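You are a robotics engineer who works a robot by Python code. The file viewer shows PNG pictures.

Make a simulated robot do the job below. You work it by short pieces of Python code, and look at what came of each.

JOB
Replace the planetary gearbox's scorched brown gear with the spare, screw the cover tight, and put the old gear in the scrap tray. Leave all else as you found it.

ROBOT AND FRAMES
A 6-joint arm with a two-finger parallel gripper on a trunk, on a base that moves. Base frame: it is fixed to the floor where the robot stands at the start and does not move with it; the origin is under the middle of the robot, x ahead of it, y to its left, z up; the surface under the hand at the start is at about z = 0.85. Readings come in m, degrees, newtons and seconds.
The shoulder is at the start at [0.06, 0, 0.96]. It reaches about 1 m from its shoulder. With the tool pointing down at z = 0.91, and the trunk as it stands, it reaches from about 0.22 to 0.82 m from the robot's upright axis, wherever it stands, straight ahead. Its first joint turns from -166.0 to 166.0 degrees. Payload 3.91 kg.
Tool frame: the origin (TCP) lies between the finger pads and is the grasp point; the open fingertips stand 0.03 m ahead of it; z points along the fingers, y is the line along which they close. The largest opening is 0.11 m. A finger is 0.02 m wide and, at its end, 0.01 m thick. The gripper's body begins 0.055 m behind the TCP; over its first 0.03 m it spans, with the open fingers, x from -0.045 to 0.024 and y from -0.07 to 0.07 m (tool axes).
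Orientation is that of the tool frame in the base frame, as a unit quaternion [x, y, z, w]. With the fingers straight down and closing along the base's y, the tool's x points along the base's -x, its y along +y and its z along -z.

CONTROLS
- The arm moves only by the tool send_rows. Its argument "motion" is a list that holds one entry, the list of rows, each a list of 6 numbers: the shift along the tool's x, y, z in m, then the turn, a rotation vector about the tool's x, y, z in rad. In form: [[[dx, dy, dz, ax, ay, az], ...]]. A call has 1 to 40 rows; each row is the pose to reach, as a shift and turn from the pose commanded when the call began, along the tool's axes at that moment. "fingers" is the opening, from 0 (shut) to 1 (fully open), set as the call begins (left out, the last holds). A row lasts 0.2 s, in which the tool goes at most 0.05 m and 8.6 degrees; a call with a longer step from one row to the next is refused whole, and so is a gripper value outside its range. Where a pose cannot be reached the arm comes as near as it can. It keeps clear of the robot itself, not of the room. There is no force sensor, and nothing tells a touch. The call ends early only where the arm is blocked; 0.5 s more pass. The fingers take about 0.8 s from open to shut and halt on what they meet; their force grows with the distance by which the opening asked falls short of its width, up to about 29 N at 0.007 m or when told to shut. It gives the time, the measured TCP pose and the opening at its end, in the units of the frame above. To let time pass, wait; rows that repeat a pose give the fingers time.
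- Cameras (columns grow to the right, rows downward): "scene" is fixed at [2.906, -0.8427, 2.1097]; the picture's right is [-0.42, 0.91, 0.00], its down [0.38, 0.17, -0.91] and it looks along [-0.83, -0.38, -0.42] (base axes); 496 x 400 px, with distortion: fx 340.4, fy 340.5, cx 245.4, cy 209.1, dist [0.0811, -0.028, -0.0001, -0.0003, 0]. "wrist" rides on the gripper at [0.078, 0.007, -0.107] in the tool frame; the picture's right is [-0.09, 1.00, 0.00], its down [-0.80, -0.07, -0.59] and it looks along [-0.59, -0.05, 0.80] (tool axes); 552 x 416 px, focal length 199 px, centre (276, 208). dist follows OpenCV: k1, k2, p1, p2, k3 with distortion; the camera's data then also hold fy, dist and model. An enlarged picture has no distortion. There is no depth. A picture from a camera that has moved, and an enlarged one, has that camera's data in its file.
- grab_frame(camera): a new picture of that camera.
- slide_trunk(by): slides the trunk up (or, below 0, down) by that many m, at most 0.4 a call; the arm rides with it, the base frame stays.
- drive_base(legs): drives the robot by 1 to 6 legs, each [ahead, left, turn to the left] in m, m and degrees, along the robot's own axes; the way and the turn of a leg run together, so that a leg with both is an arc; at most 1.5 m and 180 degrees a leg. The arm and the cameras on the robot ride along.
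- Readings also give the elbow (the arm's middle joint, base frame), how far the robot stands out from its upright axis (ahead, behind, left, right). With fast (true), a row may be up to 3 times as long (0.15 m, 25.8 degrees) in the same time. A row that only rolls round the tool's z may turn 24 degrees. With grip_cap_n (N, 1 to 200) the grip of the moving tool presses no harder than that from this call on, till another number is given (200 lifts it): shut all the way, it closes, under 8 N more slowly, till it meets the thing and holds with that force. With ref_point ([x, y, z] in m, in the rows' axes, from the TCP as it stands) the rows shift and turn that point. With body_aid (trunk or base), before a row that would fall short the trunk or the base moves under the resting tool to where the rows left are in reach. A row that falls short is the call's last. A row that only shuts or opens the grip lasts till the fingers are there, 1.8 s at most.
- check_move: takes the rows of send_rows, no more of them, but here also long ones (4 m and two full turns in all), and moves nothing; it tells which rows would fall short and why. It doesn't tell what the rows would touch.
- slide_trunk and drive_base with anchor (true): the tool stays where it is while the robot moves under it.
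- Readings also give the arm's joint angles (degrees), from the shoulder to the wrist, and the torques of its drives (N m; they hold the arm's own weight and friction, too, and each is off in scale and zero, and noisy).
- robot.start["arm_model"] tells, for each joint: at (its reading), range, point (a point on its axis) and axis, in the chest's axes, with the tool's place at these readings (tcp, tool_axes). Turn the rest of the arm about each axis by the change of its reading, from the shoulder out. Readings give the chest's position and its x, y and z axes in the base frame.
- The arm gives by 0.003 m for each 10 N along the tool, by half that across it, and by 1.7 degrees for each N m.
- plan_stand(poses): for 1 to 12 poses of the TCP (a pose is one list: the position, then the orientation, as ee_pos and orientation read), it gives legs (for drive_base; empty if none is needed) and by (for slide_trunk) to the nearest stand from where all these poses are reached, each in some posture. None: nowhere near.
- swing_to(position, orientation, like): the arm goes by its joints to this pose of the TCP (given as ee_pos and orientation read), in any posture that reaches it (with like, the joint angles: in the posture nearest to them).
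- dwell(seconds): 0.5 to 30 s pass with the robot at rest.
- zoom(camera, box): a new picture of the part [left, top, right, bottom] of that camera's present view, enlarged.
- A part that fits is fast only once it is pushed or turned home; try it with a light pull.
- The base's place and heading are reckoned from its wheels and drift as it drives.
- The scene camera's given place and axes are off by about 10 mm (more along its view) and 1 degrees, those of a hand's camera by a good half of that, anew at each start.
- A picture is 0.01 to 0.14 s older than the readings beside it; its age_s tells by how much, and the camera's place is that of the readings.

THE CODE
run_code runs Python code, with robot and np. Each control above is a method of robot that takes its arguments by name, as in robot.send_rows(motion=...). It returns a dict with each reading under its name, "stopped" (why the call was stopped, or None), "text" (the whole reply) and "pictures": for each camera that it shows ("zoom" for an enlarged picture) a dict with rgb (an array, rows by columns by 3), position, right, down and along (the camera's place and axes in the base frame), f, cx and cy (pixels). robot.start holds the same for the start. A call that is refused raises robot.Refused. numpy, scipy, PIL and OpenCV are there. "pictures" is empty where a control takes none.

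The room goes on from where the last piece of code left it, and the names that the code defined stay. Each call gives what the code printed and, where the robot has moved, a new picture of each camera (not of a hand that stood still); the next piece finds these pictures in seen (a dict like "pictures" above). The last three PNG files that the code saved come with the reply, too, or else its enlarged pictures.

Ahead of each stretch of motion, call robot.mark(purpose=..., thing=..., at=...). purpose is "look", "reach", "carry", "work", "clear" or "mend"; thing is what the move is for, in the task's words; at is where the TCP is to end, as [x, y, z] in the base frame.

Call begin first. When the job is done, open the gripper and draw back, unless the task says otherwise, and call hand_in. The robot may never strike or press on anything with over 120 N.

Request:
begin()

```text
The code runs in /workdir/runs/start0.
clock: 0.0
ee_pos: [0.1797, -0.4899, 1.1513]
orientation: [0.0, 1.0, 0.0, -0.001]
gripper_width: 0.1101
joint angles: [68.7, 24.9, 0.0, 59.3, 0.0, 95.7, -68.7]
joint torques: [1.41, -16.46, 0.99, -9.25, -1.13, -0.16, -0.24]
elbow: [0.1087, -0.1262, 1.3757]
trunk travel left (down, up): [-0.375, 0.165]
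robot x, y, heading: [-0.0026, -0.0009, -0.1]
stands out: [0.287, 0.28, 0.28, 0.56]
chest position: [0.0001, -0.0021, 0.9598]
chest axes: [[1.0, 0.0, 0.0], [0.0, 1.0, 0.0015], [0.0, -0.0015, 1.0]]
at 0 s; pictures: scene, wrist
```

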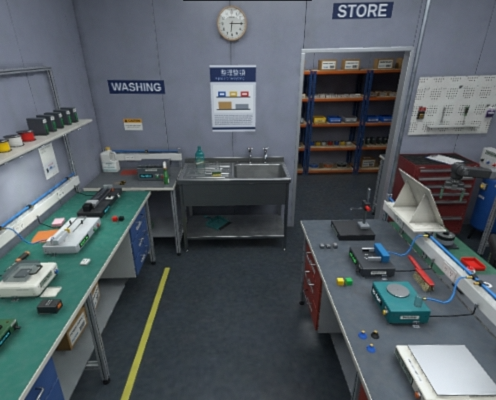

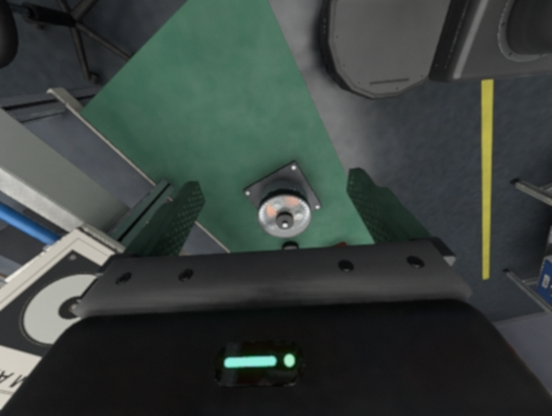

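```python
print(robot.start.keys())
for k,v in robot.start.items():
    if k!='pictures': print(k, v)
for c,p in robot.start['pictures'].items():
    print(c,{k:v for k,v in p.items() if k!='rgb'})
from PIL import Image
r=robot.zoom(camera='wrist',box=[216,140,356,270])
print({k:v for k,v in r['pictures']['zoom'].items() if k!='rgb'})
Image.fromarray(r['pictures']['zoom']['rgb']).save('a.png')
r=robot.zoom(camera='scene',box=[330,120,496,300])
Image.fromarray(r['pictures']['zoom']['rgb']).save('b.png')
Image.fromarray(robot.start['pictures']['wrist']['rgb']).resize((1104,832),Image.LANCZOS).save('c.png')
```

```text
dict_keys(['stopped', 'text', 'clock', 'ee_pos', 'orientation', 'gripper_width', 'joint angles', 'joint torques', 'elbow', 'trunk travel left (down, up)', 'robot x, y, heading', 'stands out', 'chest position', 'chest axes', 'pictures', 'arm_model'])
stopped None
text clock: 0.0
ee_pos: [0.1797, -0.4899, 1.1513]
orientation: [0.0, 1.0, 0.0, -0.001]
gripper_width: 0.1101
joint angles: [68.7, 24.9, 0.0, 59.3, 0.0, 95.7, -68.7]
joint torques: [1.41, -16.46, 0.99, -9.25, -1.13, -0.16, -0.24]
elbow: [0.1087, -0.1262, 1.3757]
trunk travel left (down, up): [-0.375, 0.165]
robot x, y, heading: [-0.0026, -0.0009, -0.1]
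stands out: [0.287, 0.28, 0.28, 0.56]
chest position: [0.0001, -0.0021, 0.9598]
chest axes: [[1.0, 0.0, 0.0], [0.0, 1.0, 0.0015], [0.0, -0.0015, 1.0]]
clock 0.0
ee_pos [0.1797, -0.4899, 1.1513]
orientation [0.0, 1.0, 0.0, -0.001]
gripper_width 0.1101
joint angles [68.7, 24.9, 0.0, 59.3, 0.0, 95.7, -68.7]
joint torques [1.41, -16.46, 0.99, -9.25, -1.13, -0.16, -0.24]
elbow [0.1087, -0.1262, 1.3757]
trunk travel left (down, up) [-0.375, 0.165]
robot x, y, heading [-0.0026, -0.0009, -0.1]
stands out [0.287, 0.28, 0.28, 0.56]
chest position [0.0001, -0.0021, 0.9598]
chest axes [[1.0, 0.0, 0.0], [0.0, 1.0, 0.0015], [0.0, -0.0015, 1.0]]
arm_model {'at': [68.73, 24.89, 0.0, 59.34, -0.01, 95.75, -68.73], 'range': [[-164.0, 164.0], [-84.0, 118.0], [0.0, 0.0], [2.0, 152.0], [-164.0, 164.0], [-115.0, 115.0], [-172.0, 172.0]], 'point': [[0.06, 0.0012, -0.1799], [0.06, 0.0014, 0.0001], [0.0797, -0.049, 0.1172], [0.1092, -0.1244, 0.4114], [0.1526, -0.2359, 0.3734], [0.1803, -0.4865, 0.3984], [0.1803, -0.4866, 0.3284]], 'axis': [[0.0, -0.0015, -1.0], [0.9319, 0.3627, -0.0006], [0.0, 0.0, 0.0], [0.9319, 0.3627, -0.0006], [0.3609, -0.927, 0.1019], [0.9319, 0.3627, -0.0008], [-0.0001, -0.0019, -1.0]], 'slides': [False, False, False, False, False, False, False], 'tcp': [0.1803, -0.4869, 0.1934], 'tool_axes': [[-1.0, 0.0, 0.0001], [0.0, 1.0, -0.0019], [-0.0001, -0.0019, -1.0]]}
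scene {'position': array([ 2.906 , -0.8427,  2.1097]), 'right': array([-0.4165,  0.9091,  0.    ]), 'down': array([ 0.3776,  0.173 , -0.9097]), 'along': array([-0.827 , -0.3789, -0.4153]), 'f': 340.4, 'cx': 245.4, 'cy': 209.1, 'fy': 340.5, 'dist': array([ 0.0811, -0.028 , -0.0001, -0.0003,  0.    ]), 'model': 'radial', 'age_s': 0.014}
wrist {'position': array([ 0.103 , -0.4834,  1.2569]), 'right': array([8.810e-02, 9.961e-01, 3.000e-04]), 'down': array([ 0.8009, -0.0711,  0.5946]), 'along': array([ 0.5923, -0.0521, -0.804 ]), 'f': 199.1, 'cx': 276.0, 'cy': 208.0, 'age_s': 0.021}
{'position': array([ 0.103 , -0.4834,  1.2569]), 'right': array([8.810e-02, 9.961e-01, 3.000e-04]), 'down': array([ 0.8009, -0.0711,  0.5946]), 'along': array([ 0.5923, -0.0521, -0.804 ]), 'f': 637.0, 'cx': 244.0, 'cy': 217.6, 'age_s': 0.021}
at 0 s; pictures: a.png, b.png, c.png
```

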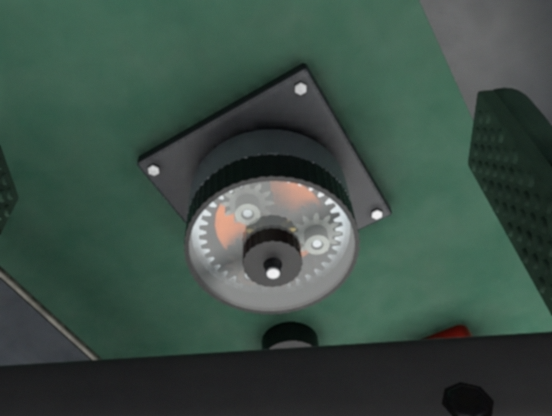

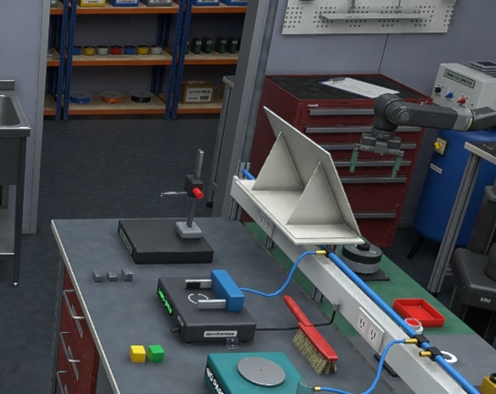

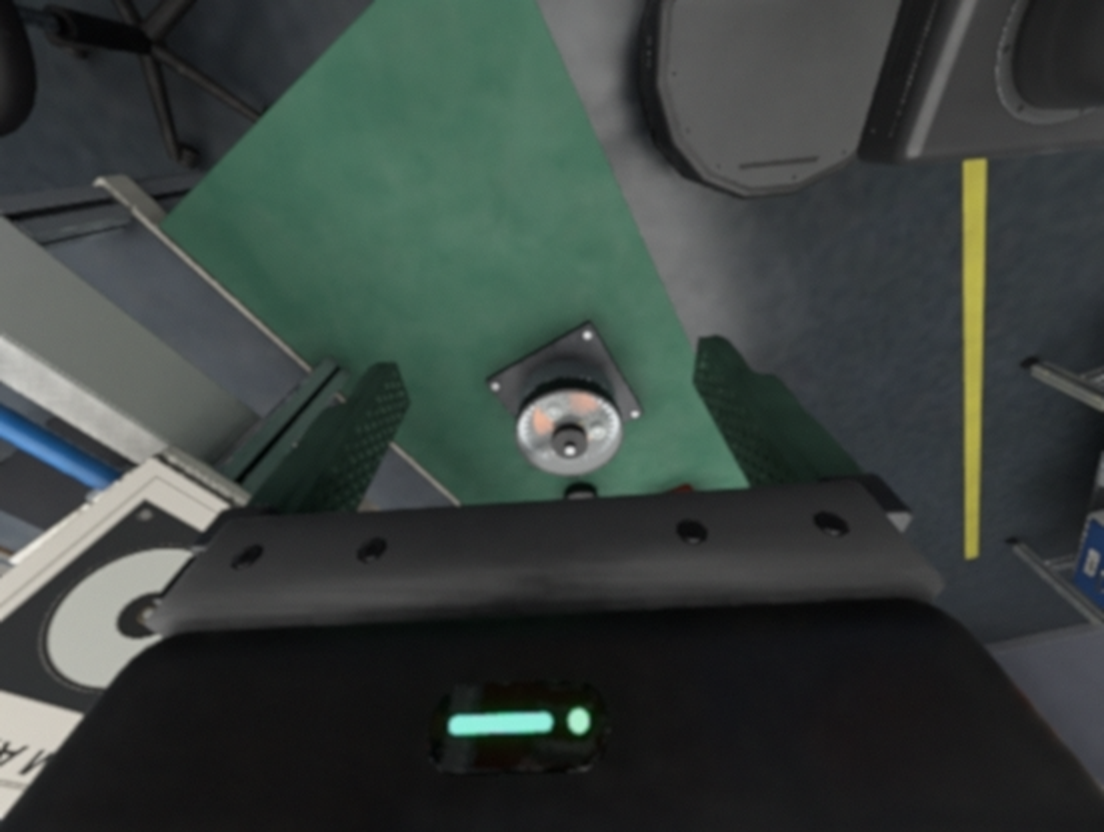

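```python
Z={}
def zoom(cam,box,name):
    r=robot.zoom(camera=cam,box=box); p=r['pictures']['zoom']; Z[name]=p
    im=Image.fromarray(p['rgb']); im.resize((im.width*2,im.height*2),Image.LANCZOS).save(name+'.png'); return p
zoom('scene',[420,215,496,300],'a')
zoom('scene',[440,235,496,290],'b')
zoom('wrist',[250,180,322,254],'c')
for k in Z: print({a:b for a,b in Z[k].items() if a!='rgb'}, Z[k]['rgb'].shape)
```

```text
{'position': array([ 2.906 , -0.8427,  2.1097]), 'right': array([-0.4165,  0.9091,  0.    ]), 'down': array([ 0.3776,  0.173 , -0.9097]), 'along': array([-0.827 , -0.3789, -0.4153]), 'f': 1615.2, 'cx': -718.4, 'cy': -27.4, 'age_s': 0.014} (394, 496, 3)
{'position': array([ 2.906 , -0.8427,  2.1097]), 'right': array([-0.4165,  0.9091,  0.    ]), 'down': array([ 0.3776,  0.173 , -0.9097]), 'along': array([-0.827 , -0.3789, -0.4153]), 'f': 2494.1, 'cx': -1335.7, 'cy': -184.0, 'age_s': 0.014} (394, 496, 3)
{'position': array([ 0.103 , -0.4834,  1.2569]), 'right': array([8.810e-02, 9.961e-01, 3.000e-04]), 'down': array([ 0.8009, -0.0711,  0.5946]), 'along': array([ 0.5923, -0.0521, -0.804 ]), 'f': 1119.1, 'cx': 219.8, 'cy': 157.4, 'age_s': 0.021} (416, 552, 3)
at 0 s; pictures: a.png, b.png, c.png
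```

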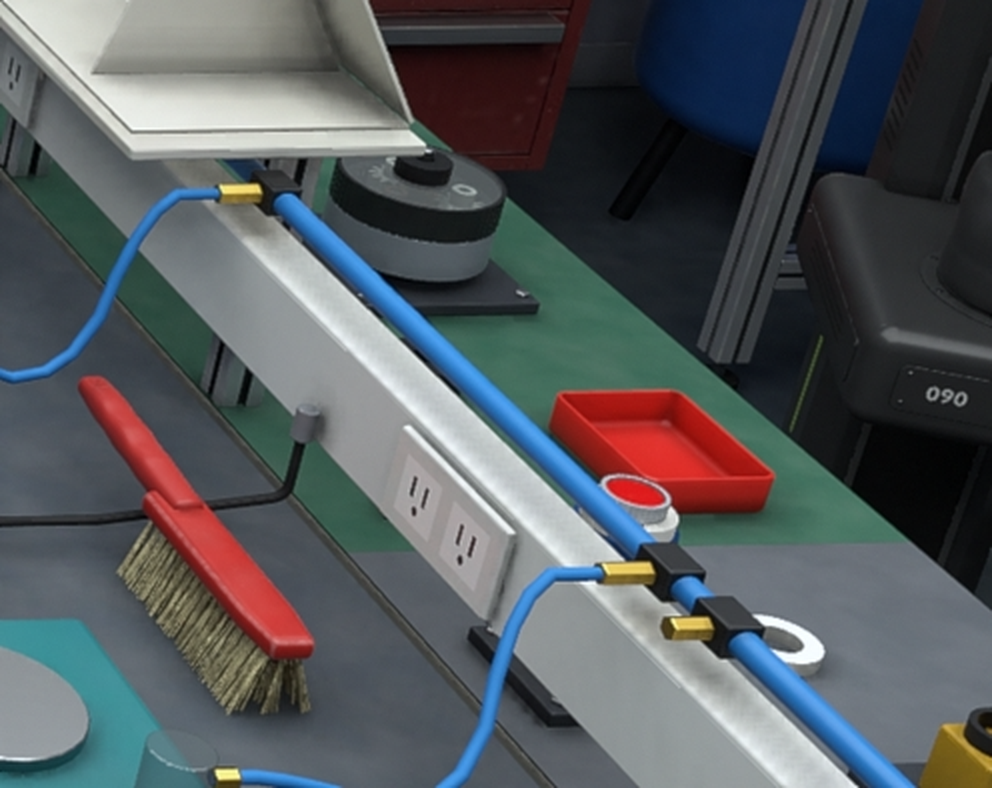

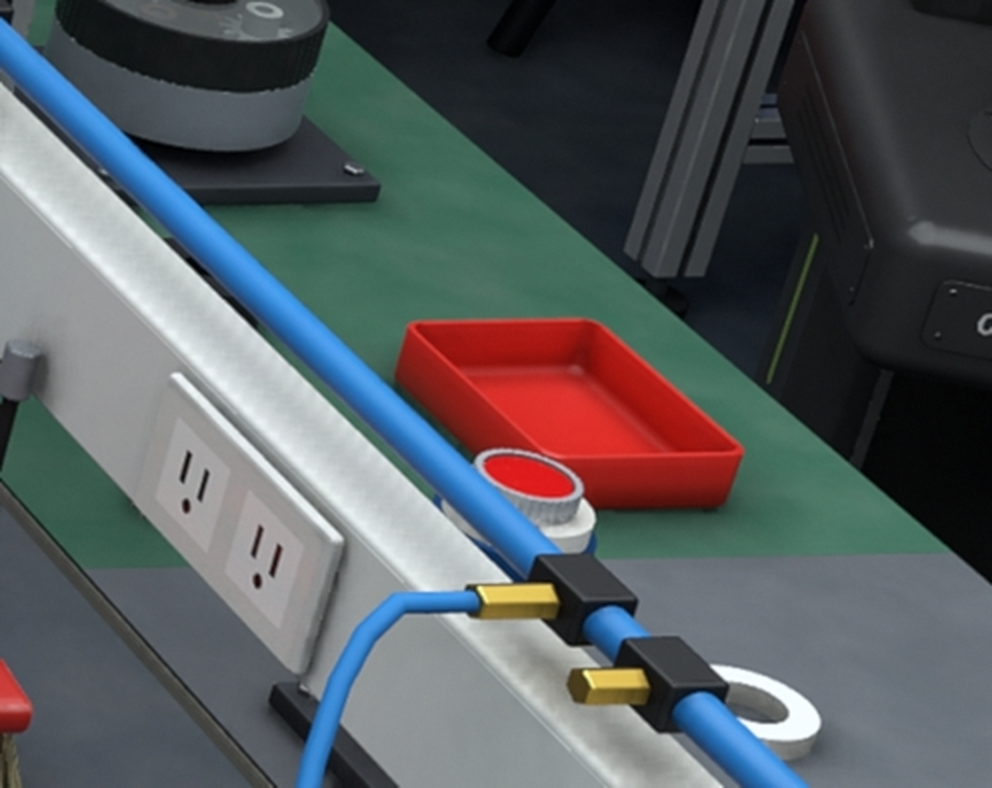

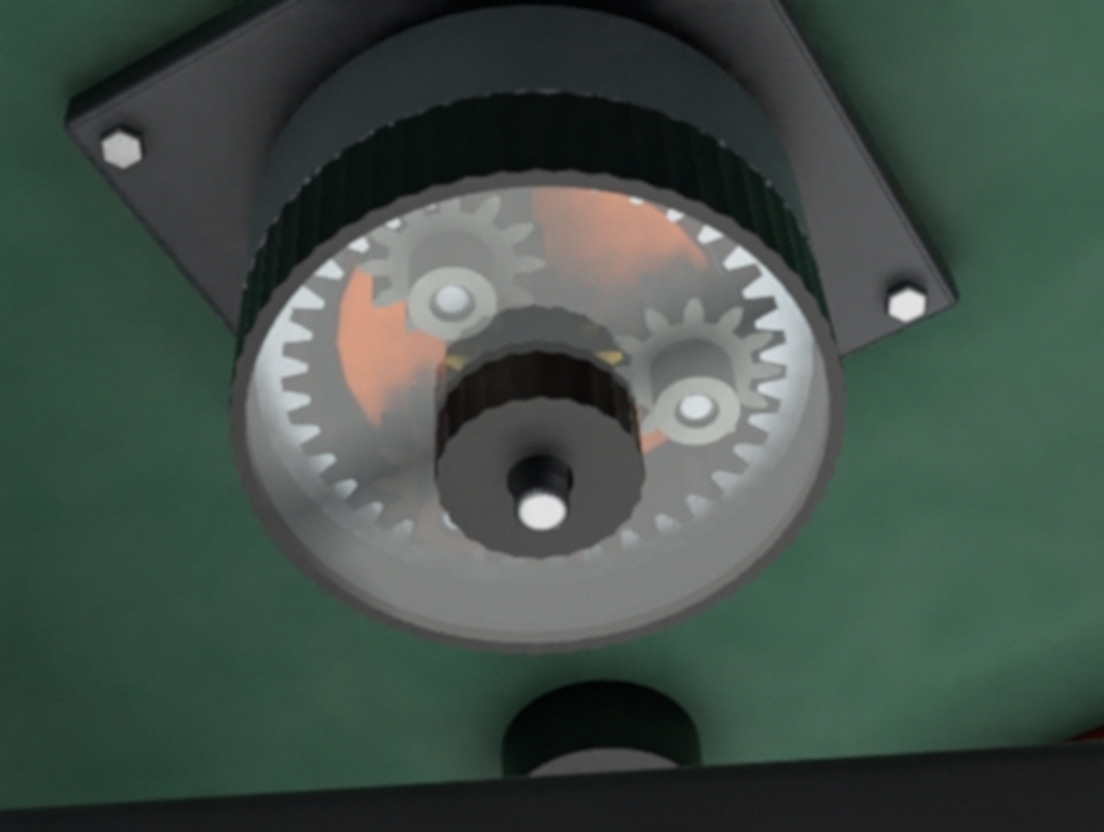

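```python
import numpy as np
from scipy.spatial.transform import Rotation as R
np.set_printoptions(precision=4,suppress=True)
def ray(p,u,v,s=2):
    u=(u+0.5)/s-0.5; v=(v+0.5)/s-0.5
    d=np.array(p['along'])+np.array(p['right'])*(u-p['cx'])/p['f']+np.array(p['down'])*(v-p['cy'])/p.get('fy',p['f'])
    return np.array(p['position']),d/np.linalg.norm(d)
def onz(p,u,v,z,s=2):
    o,d=ray(p,u,v,s); return o+d*(z-o[2])/d[2]
def tri(rays):
    A=np.zeros((3,3));b=np.zeros(3)
    for o,d in rays:
        M=np.eye(3)-np.outer(d,d);A+=M;b+=M@o
    x=np.linalg.solve(A,b)
    return x,[np.linalg.norm(np.cross(x-o,d)) for o,d in rays]
def proj(p,X,s=2):
    d=np.array(X)-p['position']; z=d@p['along']
    return np.array([(p['cx']+p['f']*(d@p['right'])/z+0.5)*s-0.5,(p['cy']+p.get('fy',p['f'])*(d@p['down'])/z+0.5)*s-0.5])
S0=dict(Z)
print('shaft top',tri([ray(Z['a'],425,150),ray(Z['c'],541,510)]))
print('knob top',tri([ray(Z['a'],423,160),ray(Z['c'],541,478)]))
print('bolt',tri([ray(Z['a'],523,293),ray(Z['c'],906,304)]))
for n,(u,v) in dict(bolt1=(122,150),bolt2=(906,304),corner1=(68,124),corner2=(957,297)).items(): print(n,onz(Z['c'],u,v,0.862))
for z in (0.89,0.9,0.91,0.92):
    print(z,[onz(Z['c'],u,v,z) for u,v in [(230,420),(845,420),(540,170),(540,654)]])
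print('tray',[onz(Z['a'],u,v,0.875) for u,v in [(556,392),(678,391),(774,477),(640,480)]])
print('blk', onz(Z['c'],602,682,0.85),onz(Z['c'],503,755,0.85),onz(Z['c'],700,755,0.85))
print('jar',onz(Z['a'],636,492,0.9),'ring',onz(Z['a'],780,645,0.86))
zoom('scene',[436,226,466,252],'d')
zoom('wrist',[180,140,380,260],'e')
zoom('scene',[370,150,496,260],'f')
```

```text
shaft top (array([ 0.3688, -0.4763,  0.9592]), [np.float64(0.012560538814190789), np.float64(0.012560538814190728)])
knob top (array([ 0.3687, -0.4759,  0.9507]), [np.float64(0.01263647836744262), np.float64(0.012636478367442602)])
bolt (array([ 0.3982, -0.3948,  0.8685]), [np.float64(0.013528391064232675), np.float64(0.013528391064232726)])
bolt1 [ 0.3455 -0.5711  0.862 ]
bolt2 [ 0.3999 -0.4072  0.862 ]
corner1 [ 0.3382 -0.5812  0.862 ]
corner2 [ 0.3989 -0.3962  0.862 ]
0.89 [array([ 0.3968, -0.5538,  0.89  ]), array([ 0.4082, -0.4244,  0.89  ]), array([ 0.34  , -0.4847,  0.89  ]), array([ 0.4717, -0.4929,  0.89  ])]
0.9 [array([ 0.3888, -0.5519,  0.9   ]), array([ 0.3999, -0.426 ,  0.9   ]), array([ 0.3335, -0.4847,  0.9   ]), array([ 0.4616, -0.4926,  0.9   ])]
0.91 [array([ 0.3808, -0.55  ,  0.91  ]), array([ 0.3916, -0.4276,  0.91  ]), array([ 0.3271, -0.4846,  0.91  ]), array([ 0.4516, -0.4923,  0.91  ])]
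0.92 [array([ 0.3727, -0.548 ,  0.92  ]), array([ 0.3833, -0.4292,  0.92  ]), array([ 0.3206, -0.4846,  0.92  ]), array([ 0.4415, -0.4921,  0.92  ])]
tray [array([ 0.5513, -0.3733,  0.875 ]), array([ 0.5139, -0.2948,  0.875 ]), array([ 0.6114, -0.2491,  0.875 ]), array([ 0.6533, -0.332 ,  0.875 ])]
blk [ 0.5233 -0.4786  0.85  ] [ 0.5483 -0.5059  0.85  ] [ 0.553 -0.454  0.85 ]
jar [ 0.7161 -0.3463  0.9   ] ring [ 0.8015 -0.2665  0.86  ]
at 0 s; pictures: d.png, e.png, f.png
```

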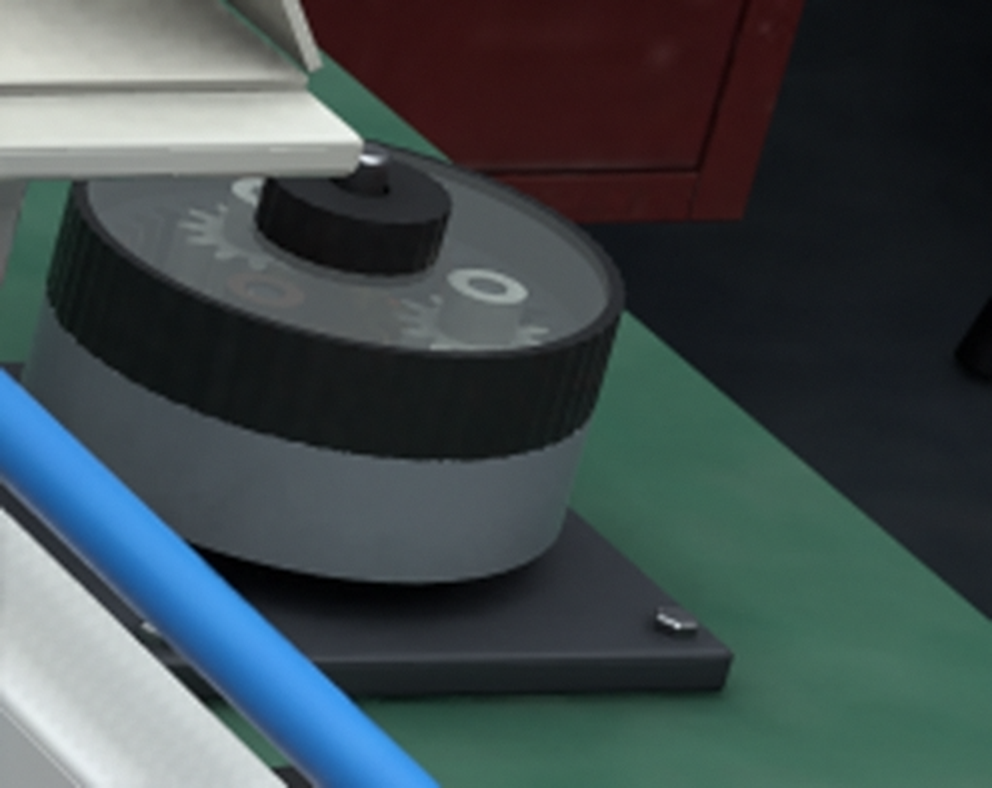

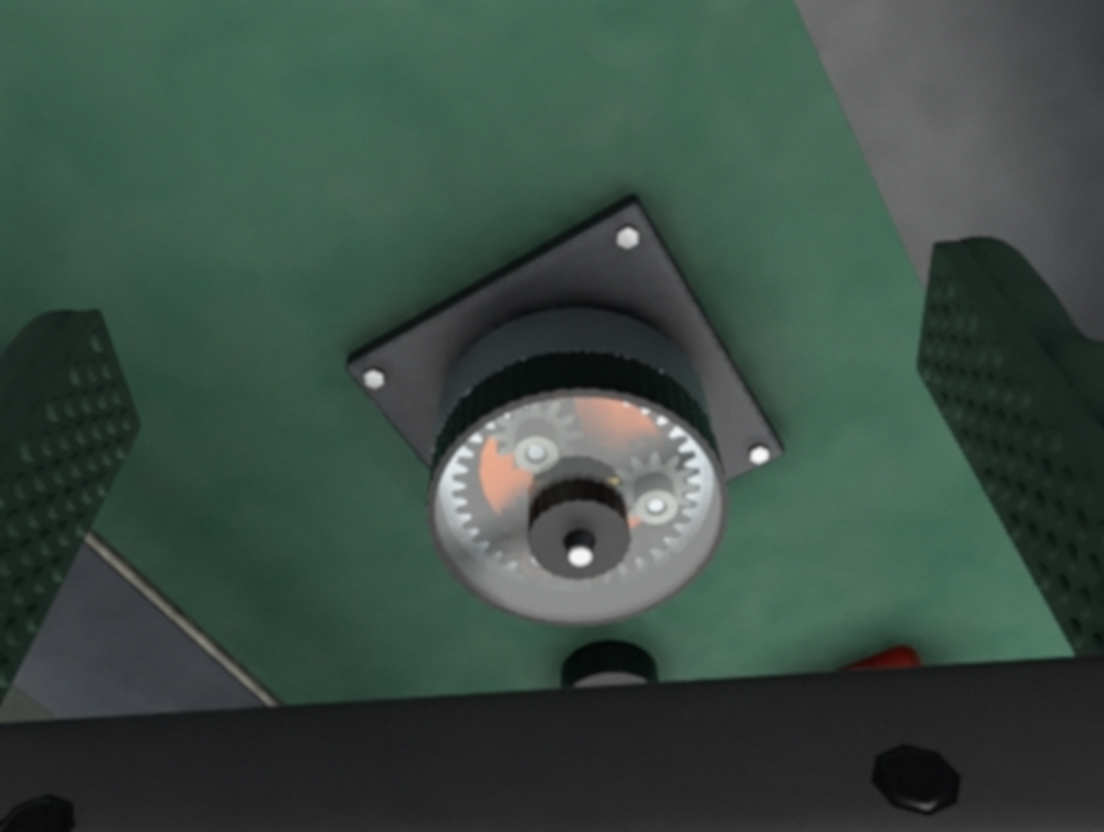

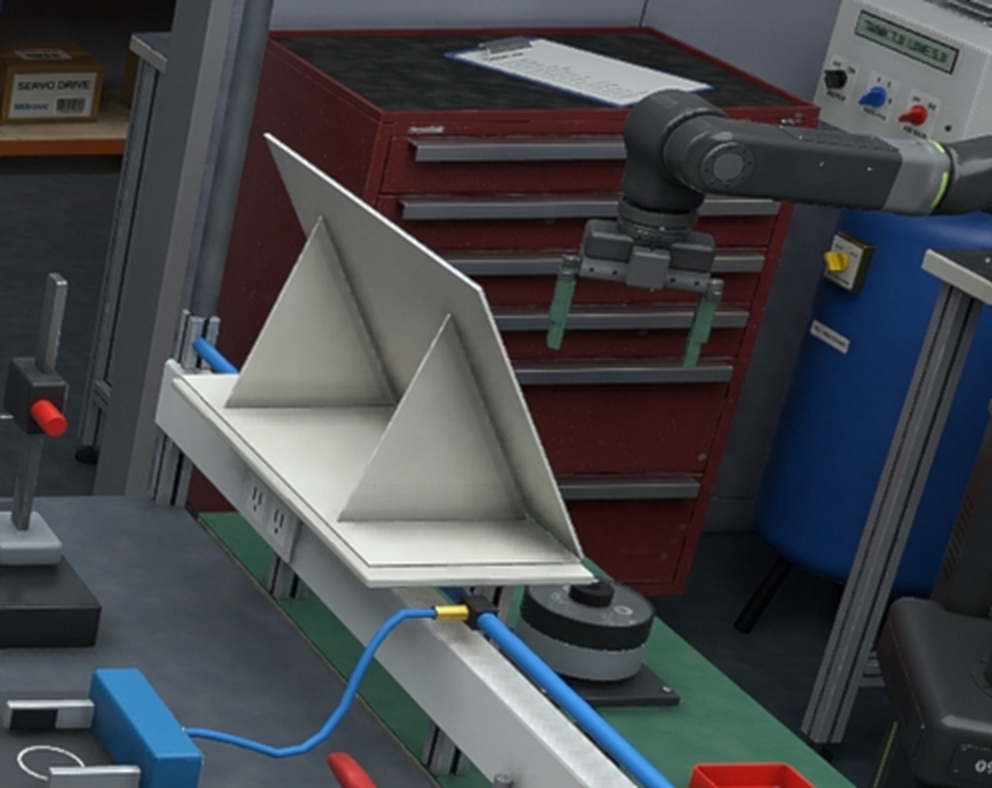

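```python
R0=R.from_quat([0,1,0,0])
def Rpsi(psi): return R.from_euler('z',psi,degrees=True)*R0
cmd=dict(p=np.array(robot.start['ee_pos']),psi=0.0,R=R.from_quat(robot.start['orientation']))
last=robot.start
LOG=[]
def psi_of(q):
    M=(R.from_quat(q)*R0.inv()); return M.as_rotvec(degrees=True)
def show(r):
    print('t',r['clock'],'stopped',r['stopped'],'pos',r['ee_pos'],'rot',psi_of(r['orientation']).round(2),'w',r['gripper_width'])
    print('  q',r['joint angles'],'tau',r['joint torques'],'chest',r['chest position'],'base',r['robot x, y, heading'])
def rows_abs(poses):
    rows=[];Rc=cmd['R'];prev=np.zeros(3)
    for p,psi in poses:
        d=Rc.inv().apply(np.array(p)-cmd['p'])
        rv=(Rc.inv()*Rpsi(psi)).as_rotvec()
        a=np.linalg.norm(rv)
        if a>1e-6:
            c=[rv/a*(a+2*np.pi*k) for k in (-1,0,1)]
            rv=min(c,key=lambda x:np.linalg.norm(x-prev))
        prev=rv
        rows.append([float(x) for x in np.r_[d,rv]])
    return rows
def path(wps,vmax=0.04,wmax=8.0,blend=0.0,ease=True,nmin=2):
    # waypoints (x,y,z,psi), corners rounded, eased at both ends
    P=[np.r_[cmd['p'],cmd['psi']]]+[np.array(w,float) for w in wps]
    def L(a,b): return max(np.linalg.norm(a[:3]-b[:3])/vmax,abs(a[3]-b[3])/wmax,1e-9)
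    pts=[P[0]]
    for i in range(1,len(P)-1):
        a,b,c=P[i-1],P[i],P[i+1]
        la=np.linalg.norm(a[:3]-b[:3]);lc=np.linalg.norm(c[:3]-b[:3])
        if blend>0 and la>1e-4 and lc>1e-4:
            s=b+(a-b)*min(0.5,blend/la);e=b+(c-b)*min(0.5,blend/lc)
            for t in np.linspace(0,1,12): pts.append((1-t)**2*s+2*t*(1-t)*b+t*t*e)
        else: pts.append(b)
    pts.append(P[-1]);pts=np.array(pts)
    s=np.r_[0,np.cumsum([L(pts[i],pts[i+1]) for i in range(len(pts)-1)])]
    n=max(nmin,int(np.ceil(s[-1]+(1.5 if ease else 0))))
    w=np.ones(n)
    if ease and n>=4: w[0]=0.55;w[-1]=0.35;w[-2]=0.8
    u=np.cumsum(w)/w.sum()*s[-1]
    out=np.array([[np.interp(x,s,pts[:,k]) for k in range(4)] for x in u])
    return [(o[:3],o[3]) for o in out]
def send(poses,**kw):
    global last
    rows=rows_abs(poses)
    r=robot.send_rows(motion=[rows],**kw); last=r
    cmd['p']=np.array(poses[-1][0],float);cmd['psi']=float(poses[-1][1]);cmd['R']=Rpsi(cmd['psi'])
    LOG.append({k:v for k,v in r.items() if k!='pictures'})
    show(r)
    if r['stopped']: print(r['text'])
    return r
V={}
def view(name,box=None,cam='wrist',save=True):
    p=(robot.zoom(camera=cam,box=[int(b) for b in box])['pictures']['zoom'] if box is not None else robot.grab_frame(camera=cam)['pictures'][cam])
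    p=dict(p);p['ee']=np.array(last['ee_pos']);p['q']=np.array(last['orientation']);V[name]=p
    if save:
        im=Image.fromarray(p['rgb']); im.resize((im.width*2,im.height*2),Image.LANCZOS).save(name+'.png')
    return p
view('v0',save=False);view('v0g',[230,152,340,246],save=False);view('v0c',[250,180,322,254],save=False)
robot.mark(purpose='reach',thing="gearbox cover's knob",at=[0.37,-0.485,0.965])
r=send(path([(0.31,-0.485,1.13,0)]))
view('v1')
```

```text
t 2.1 stopped None pos [0.3101, -0.4867, 1.1299] rot [0.   0.11 0.  ] w 0.1101
  q [55.9, 30.8, 0.0, 54.3, 0.0, 94.9, -55.8] tau [1.05, -18.94, 0.28, -9.45, -1.11, -0.1, -0.23] chest [0.0004, -0.0021, 0.9598] base [-0.0026, -0.0009, -0.1]
at 2 s; pictures: scene, wrist, v1.png
```

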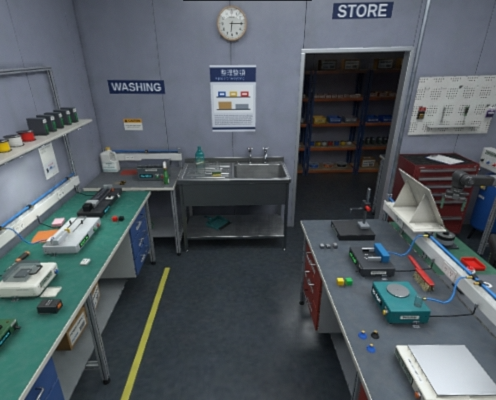

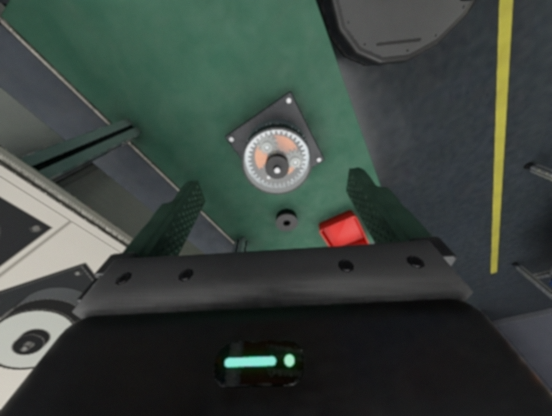

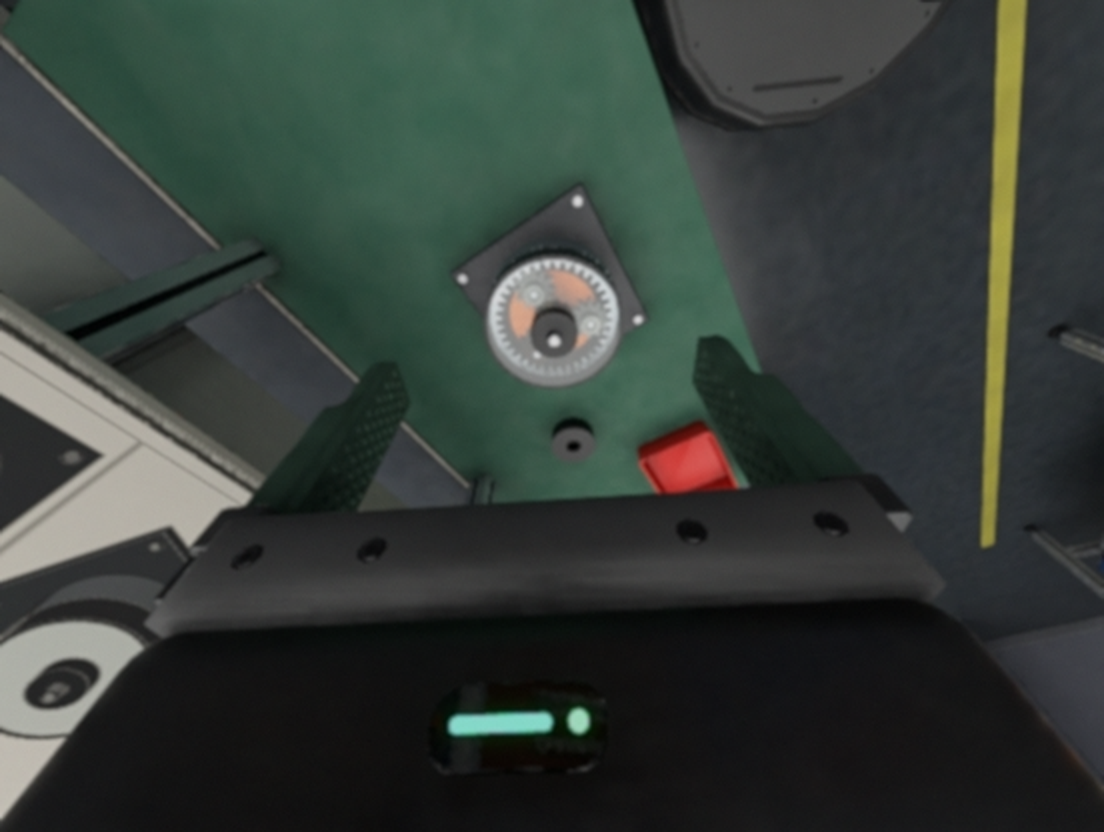

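```python
view('v1g',[222,88,334,200]);view('v1b',[255,190,385,260]);view('v1m',[0,130,160,400])
view('v1c',[238,120,316,196],save=False)
```

```text
at 2 s; pictures: v1g.png, v1b.png, v1m.png
```

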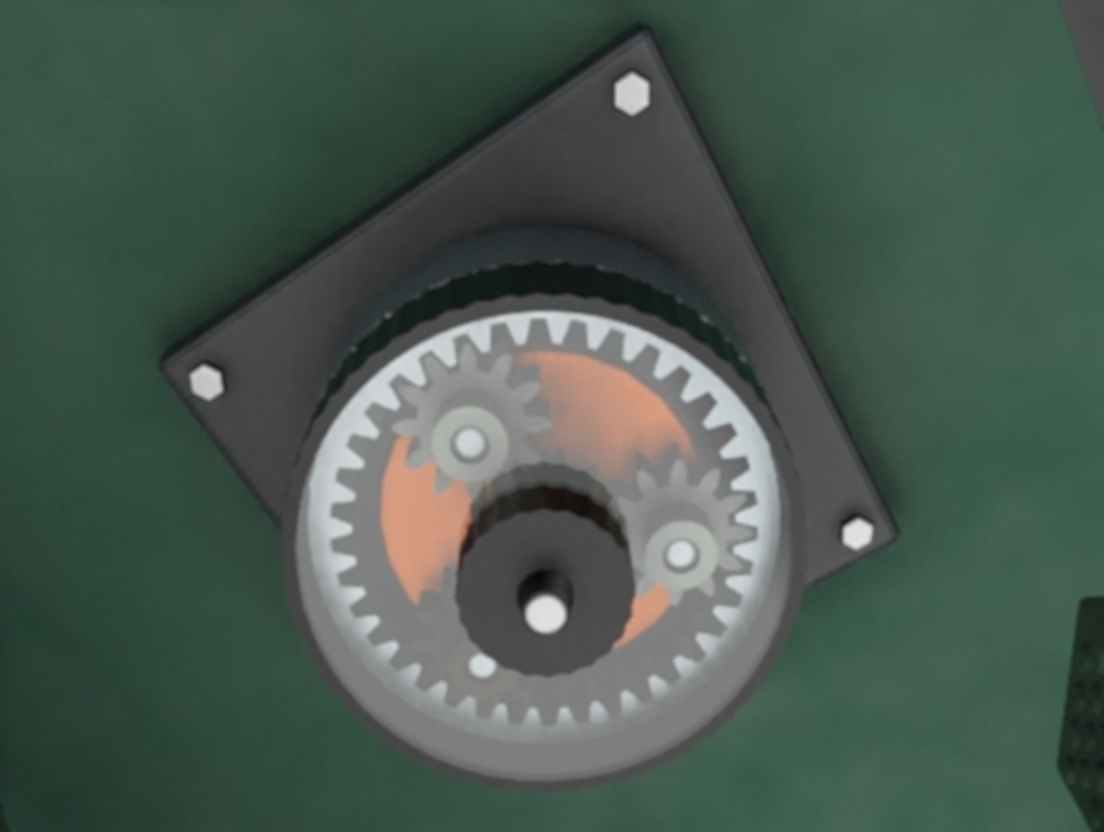

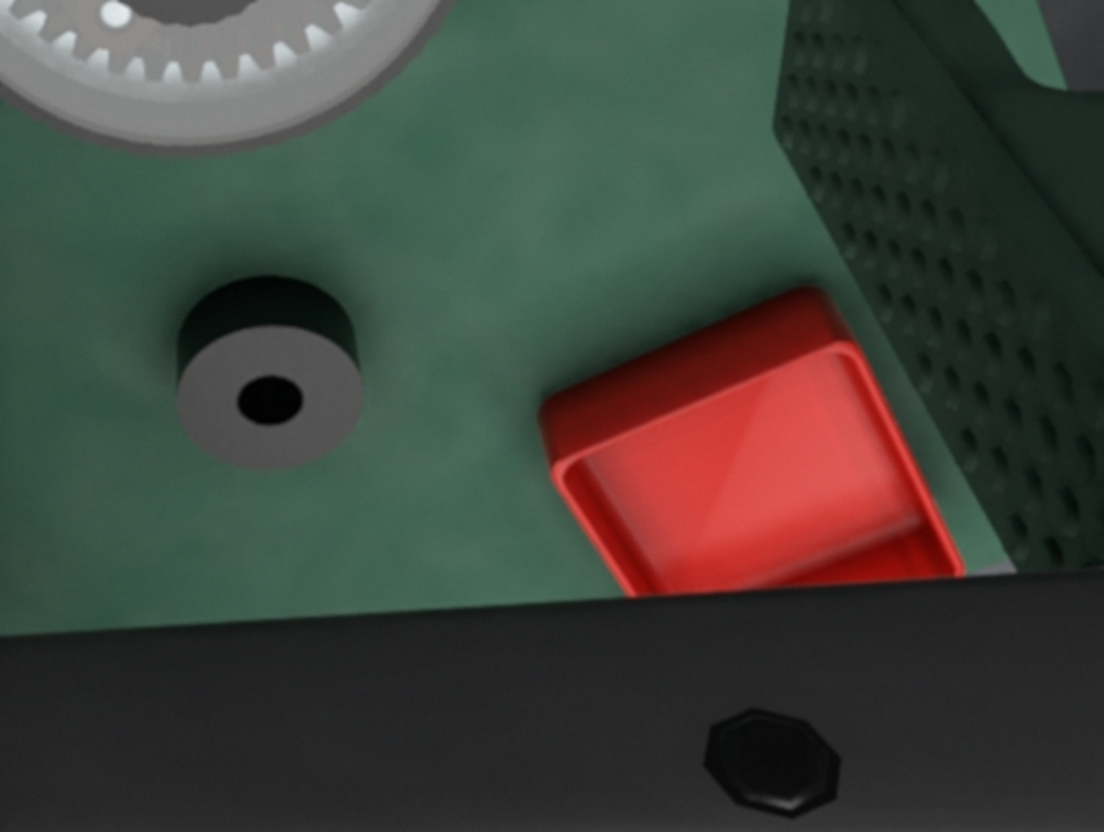

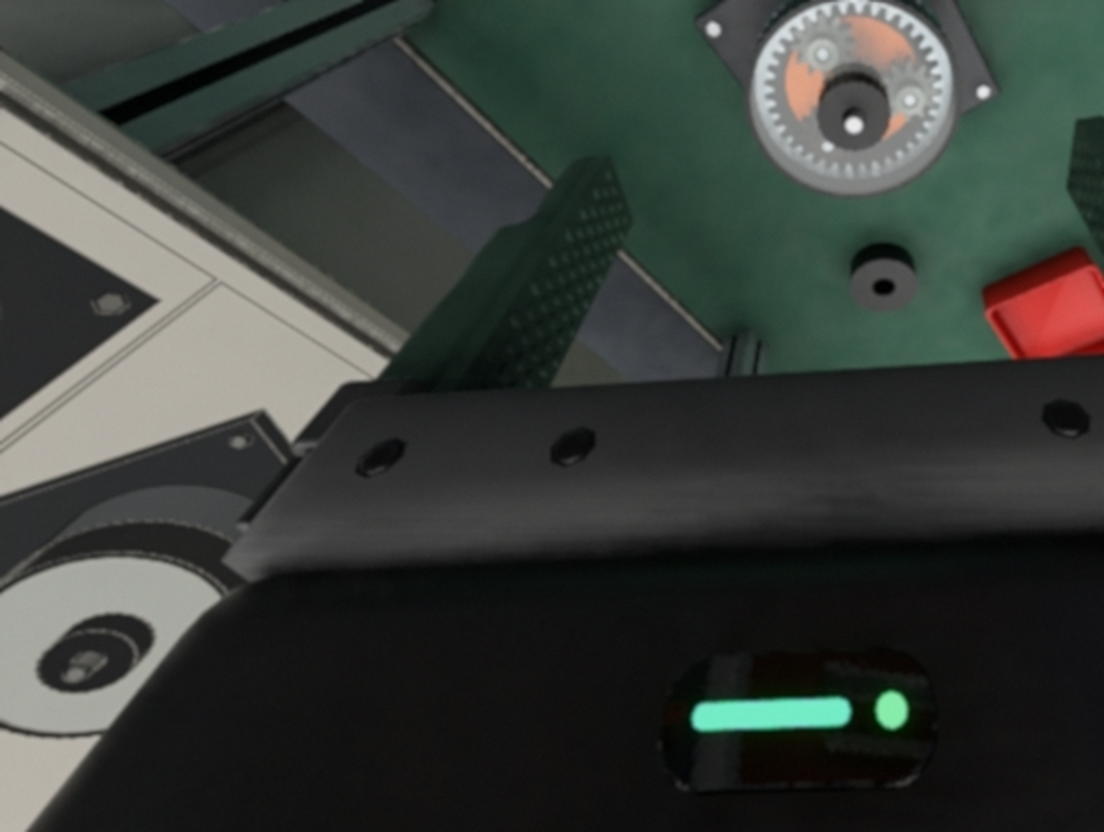

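```python
view('s1',[320,265,420,365],cam='scene');view('s2',[440,262,496,330],cam='scene');view('s3',[370,200,450,270],cam='scene')
for nm,a,b in [('shaft',(541,510),(545,612))]:
    print(nm,tri([ray(V['v0c'],*a),ray(V['v1g'],*b)]))
for nm,a,b in [('b1',(122,150),(207,382)),('b2',(906,304),(857,533)),('p1',(452,299),(469,443)),('p2',(694,407),(680,554))]:
    print(nm,tri([ray(V['v0c'],*a),ray(V['v1g'],*b)]))
print('stand',onz(V['v1b'],270,400,0.875))
```

```text
shaft (array([ 0.3626, -0.4885,  0.9637]), [np.float64(0.00010674468189859838), np.float64(0.00010674468189850441)])
b1 (array([ 0.3378, -0.5681,  0.8744]), [np.float64(0.0002971496626648952), np.float64(0.00029714966266498807)])
b2 (array([ 0.3904, -0.4097,  0.8745]), [np.float64(4.474257273781003e-05), np.float64(4.474257273783221e-05)])
p1 (array([ 0.3374, -0.5019,  0.9341]), [np.float64(1.4319997518914601e-05), np.float64(1.4319997518863827e-05)])
p2 (array([ 0.3654, -0.4593,  0.9348]), [np.float64(0.0001201475977959536), np.float64(0.00012014759779605357)])
stand [ 0.5437 -0.4802  0.875 ]
at 2 s; pictures: s1.png, s2.png, s3.png
```

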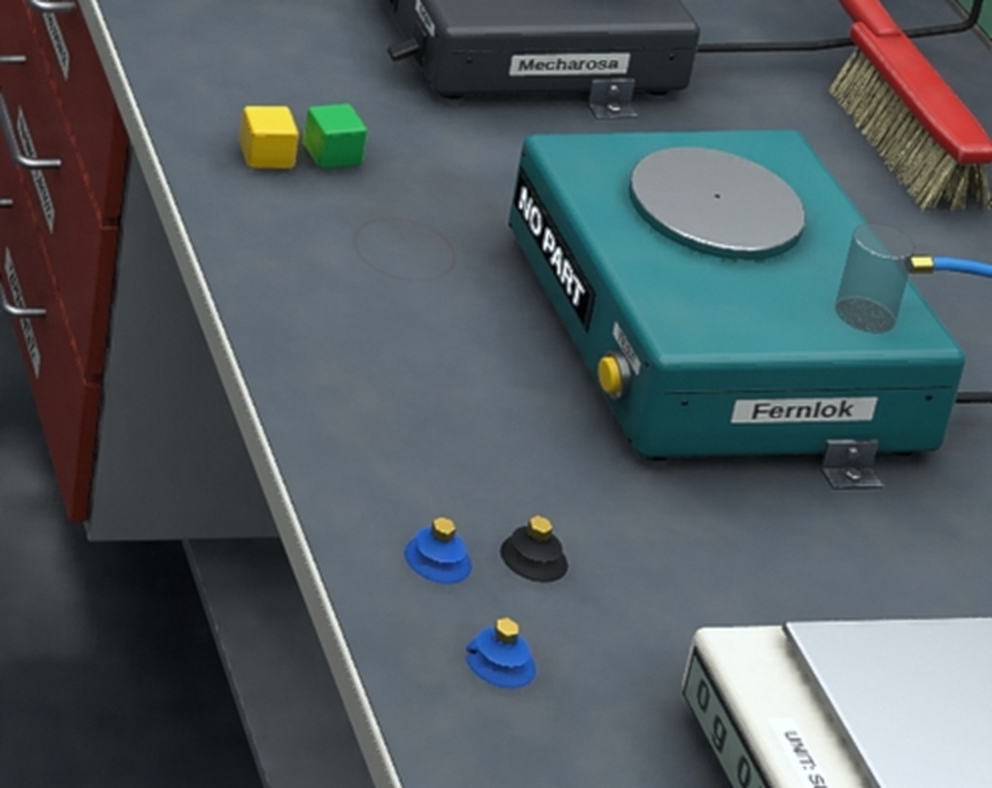

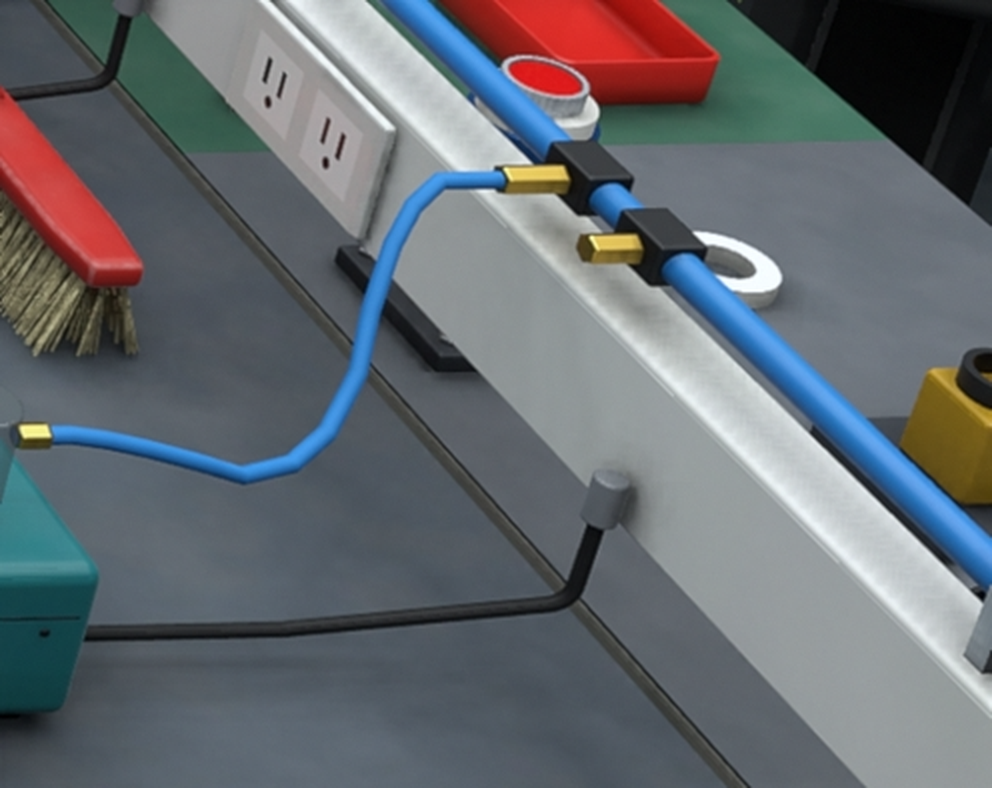

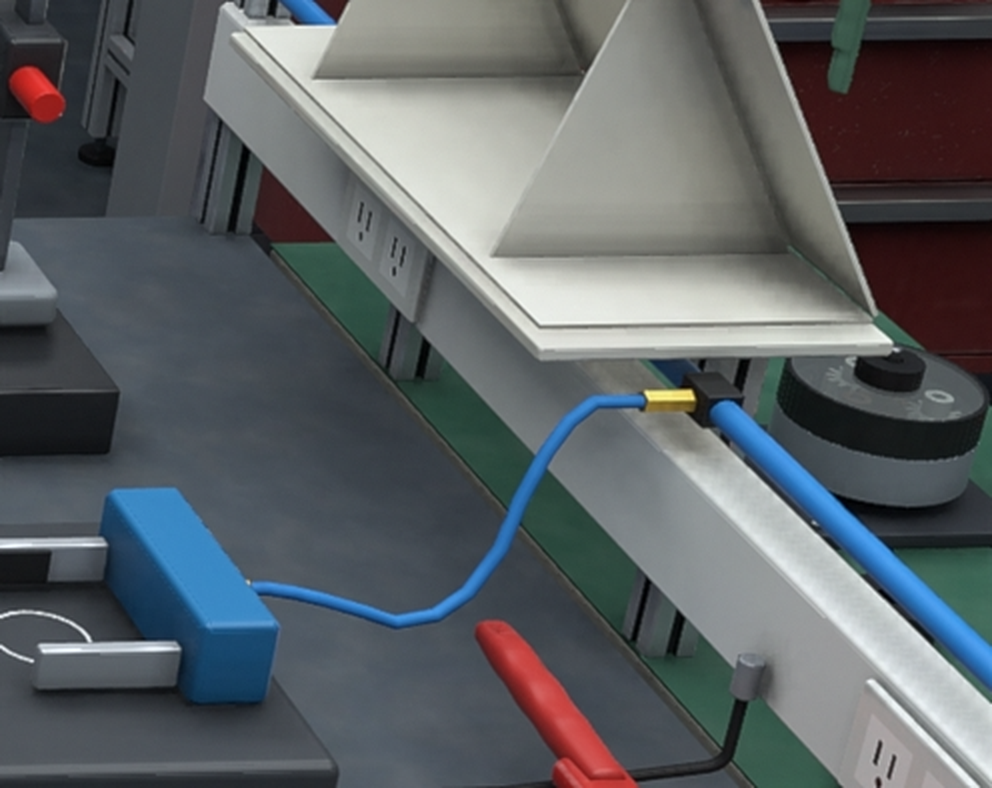

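```python
def plane(p,a,b):
    o,d1=ray(p,*a);_,d2=ray(p,*b);n=np.cross(d1,d2);return o,n/np.linalg.norm(n)
def hit(r,pl):
    o,d=r;return o+d*((pl[0]-o)@pl[1])/(d@pl[1])
pl=plane(V['v1'],(0,295),(250,494))
print(hit(ray(V['v0'],165,450),pl),hit(ray(V['v0'],248,494),pl))
print('near corner',hit(ray(V['s3'],890,345),pl))
print('top near', [onz(Z['f'],480,290,z) for z in (1.25,1.3,1.35)])
print('front edge',onz(V['v1'],635,0,0.86),onz(V['v1'],760,370,0.86))
print('back edge',onz(V['v1'],10,40,0.86),onz(V['v1'],470,465,0.86))
print('tray',[onz(V['v1b'],*a,0.885) for a in [(555,465),(850,342),(963,572)]])
print('rim',[onz(V['v1g'],*a,0.945) for a in [(282,540),(805,540),(545,295),(545,790)]])
print('knob',[onz(V['v1g'],*a,0.955) for a in [(456,592),(634,592),(545,509),(545,677)]])
```

```text
[ 0.1289 -0.5298  1.2229] [ 0.381  -0.8214  0.9758]
near corner [ 0.7027 -0.5147  1.1129]
top near [array([ 0.3962, -0.6219,  1.25  ]), array([ 0.5422, -0.6348,  1.3   ]), array([ 0.6882, -0.6476,  1.35  ])]
front edge [ 0.172 -0.418  0.86 ] [ 0.4659 -0.2741  0.86  ]
back edge [ 0.1535 -0.8464  0.86  ] [ 0.5758 -0.6152  0.86  ]
tray [array([ 0.5663, -0.4016,  0.885 ]), array([ 0.5286, -0.3254,  0.885 ]), array([ 0.6205, -0.2792,  0.885 ])]
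rim [array([ 0.3504, -0.542 ,  0.945 ]), array([ 0.3601, -0.4339,  0.945 ]), array([ 0.3068, -0.4835,  0.945 ]), array([ 0.4164, -0.4929,  0.945 ])]
knob [array([ 0.3607, -0.5065,  0.955 ]), array([ 0.3639, -0.4702,  0.955 ]), array([ 0.3446, -0.4868,  0.955 ]), array([ 0.3818, -0.49  ,  0.955 ])]
at 2 s; pictures: none, as the robot has not moved
```

```python
robot.mark(purpose='reach',thing="gearbox cover's knob",at=[0.3626,-0.4885,0.97])
r=send(path([(0.355,-0.487,1.11,-55)]))
view('v2')
```

```text
t 4.3 stopped None pos [0.3552, -0.4863, 1.1108] rot [ -0.12  -0.12 -54.92] w 0.1101
  q [52.1, 34.1, 0.0, 52.3, 0.0, 93.3, 2.8] tau [0.95, -20.01, 0.86, -9.51, -1.1, -0.11, -0.22] chest [0.0003, -0.0028, 0.9608] base [-0.0026, -0.0009, -0.1]
at 4 s; pictures: scene, wrist, v2.png
```

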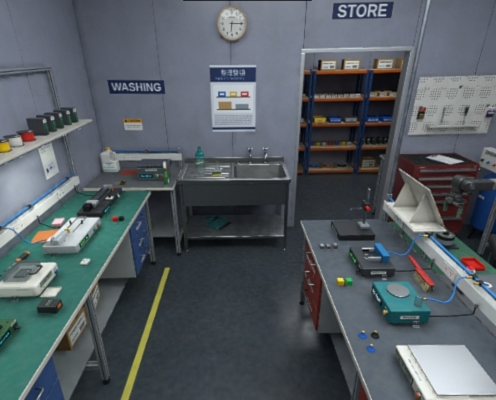

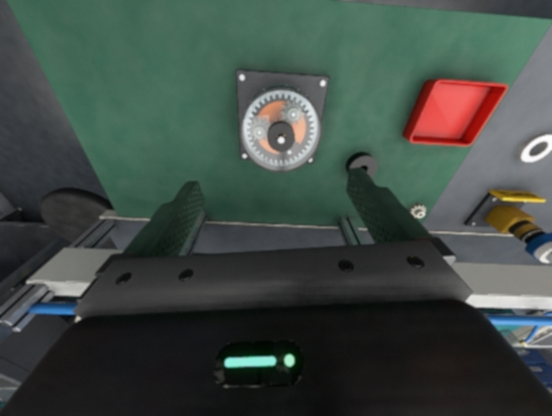

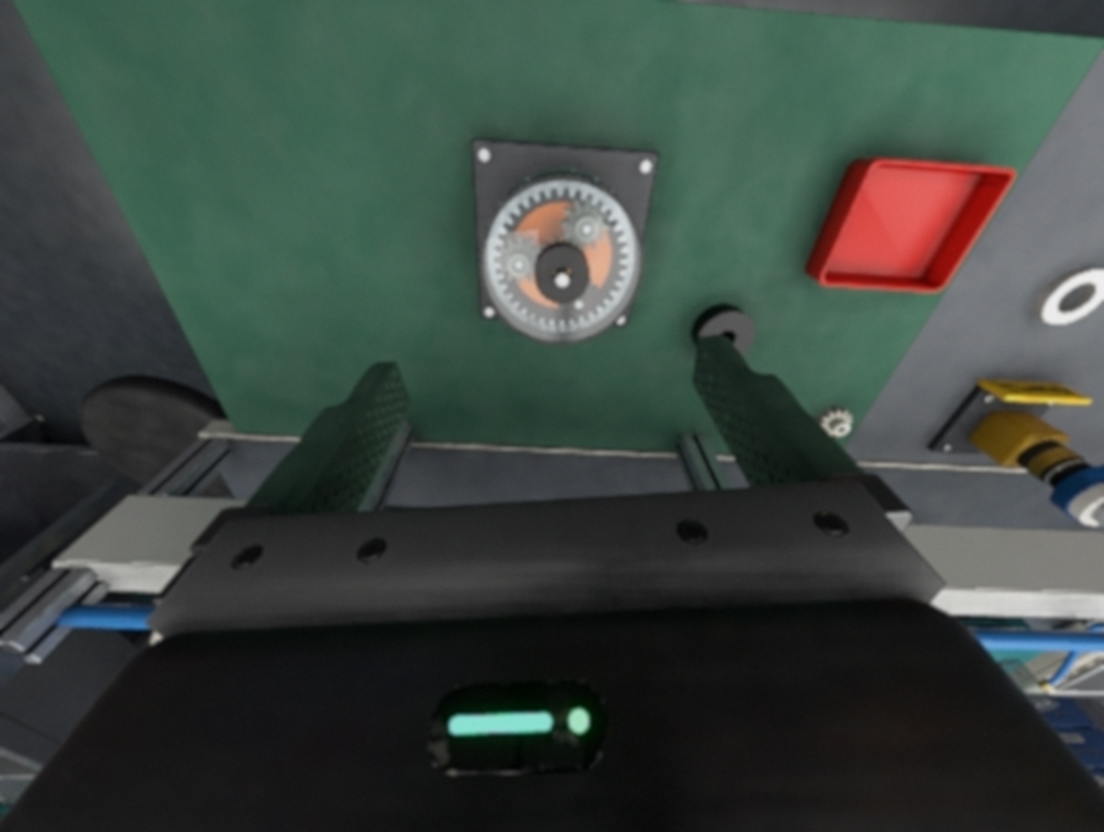

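```python
view('v2g',[225,62,337,178]);view('v2s',[385,185,455,238]);view('v2t',[390,65,552,290])
view('v2c',[238,84,324,174],save=False)
print(onz(V['v2'],837,422,0.865))
print('tray',[onz(V['v2'],*a,0.885) for a in [(874,158),(1017,170),(940,291),(820,285)]])
```

```text
[ 0.7242 -0.494   0.865 ]
tray [array([ 0.521 , -0.3245,  0.885 ]), array([ 0.6157, -0.2781,  0.885 ]), array([ 0.6554, -0.3556,  0.885 ]), array([ 0.5636, -0.4027,  0.885 ])]
at 4 s; pictures: v2g.png, v2s.png, v2t.png
```

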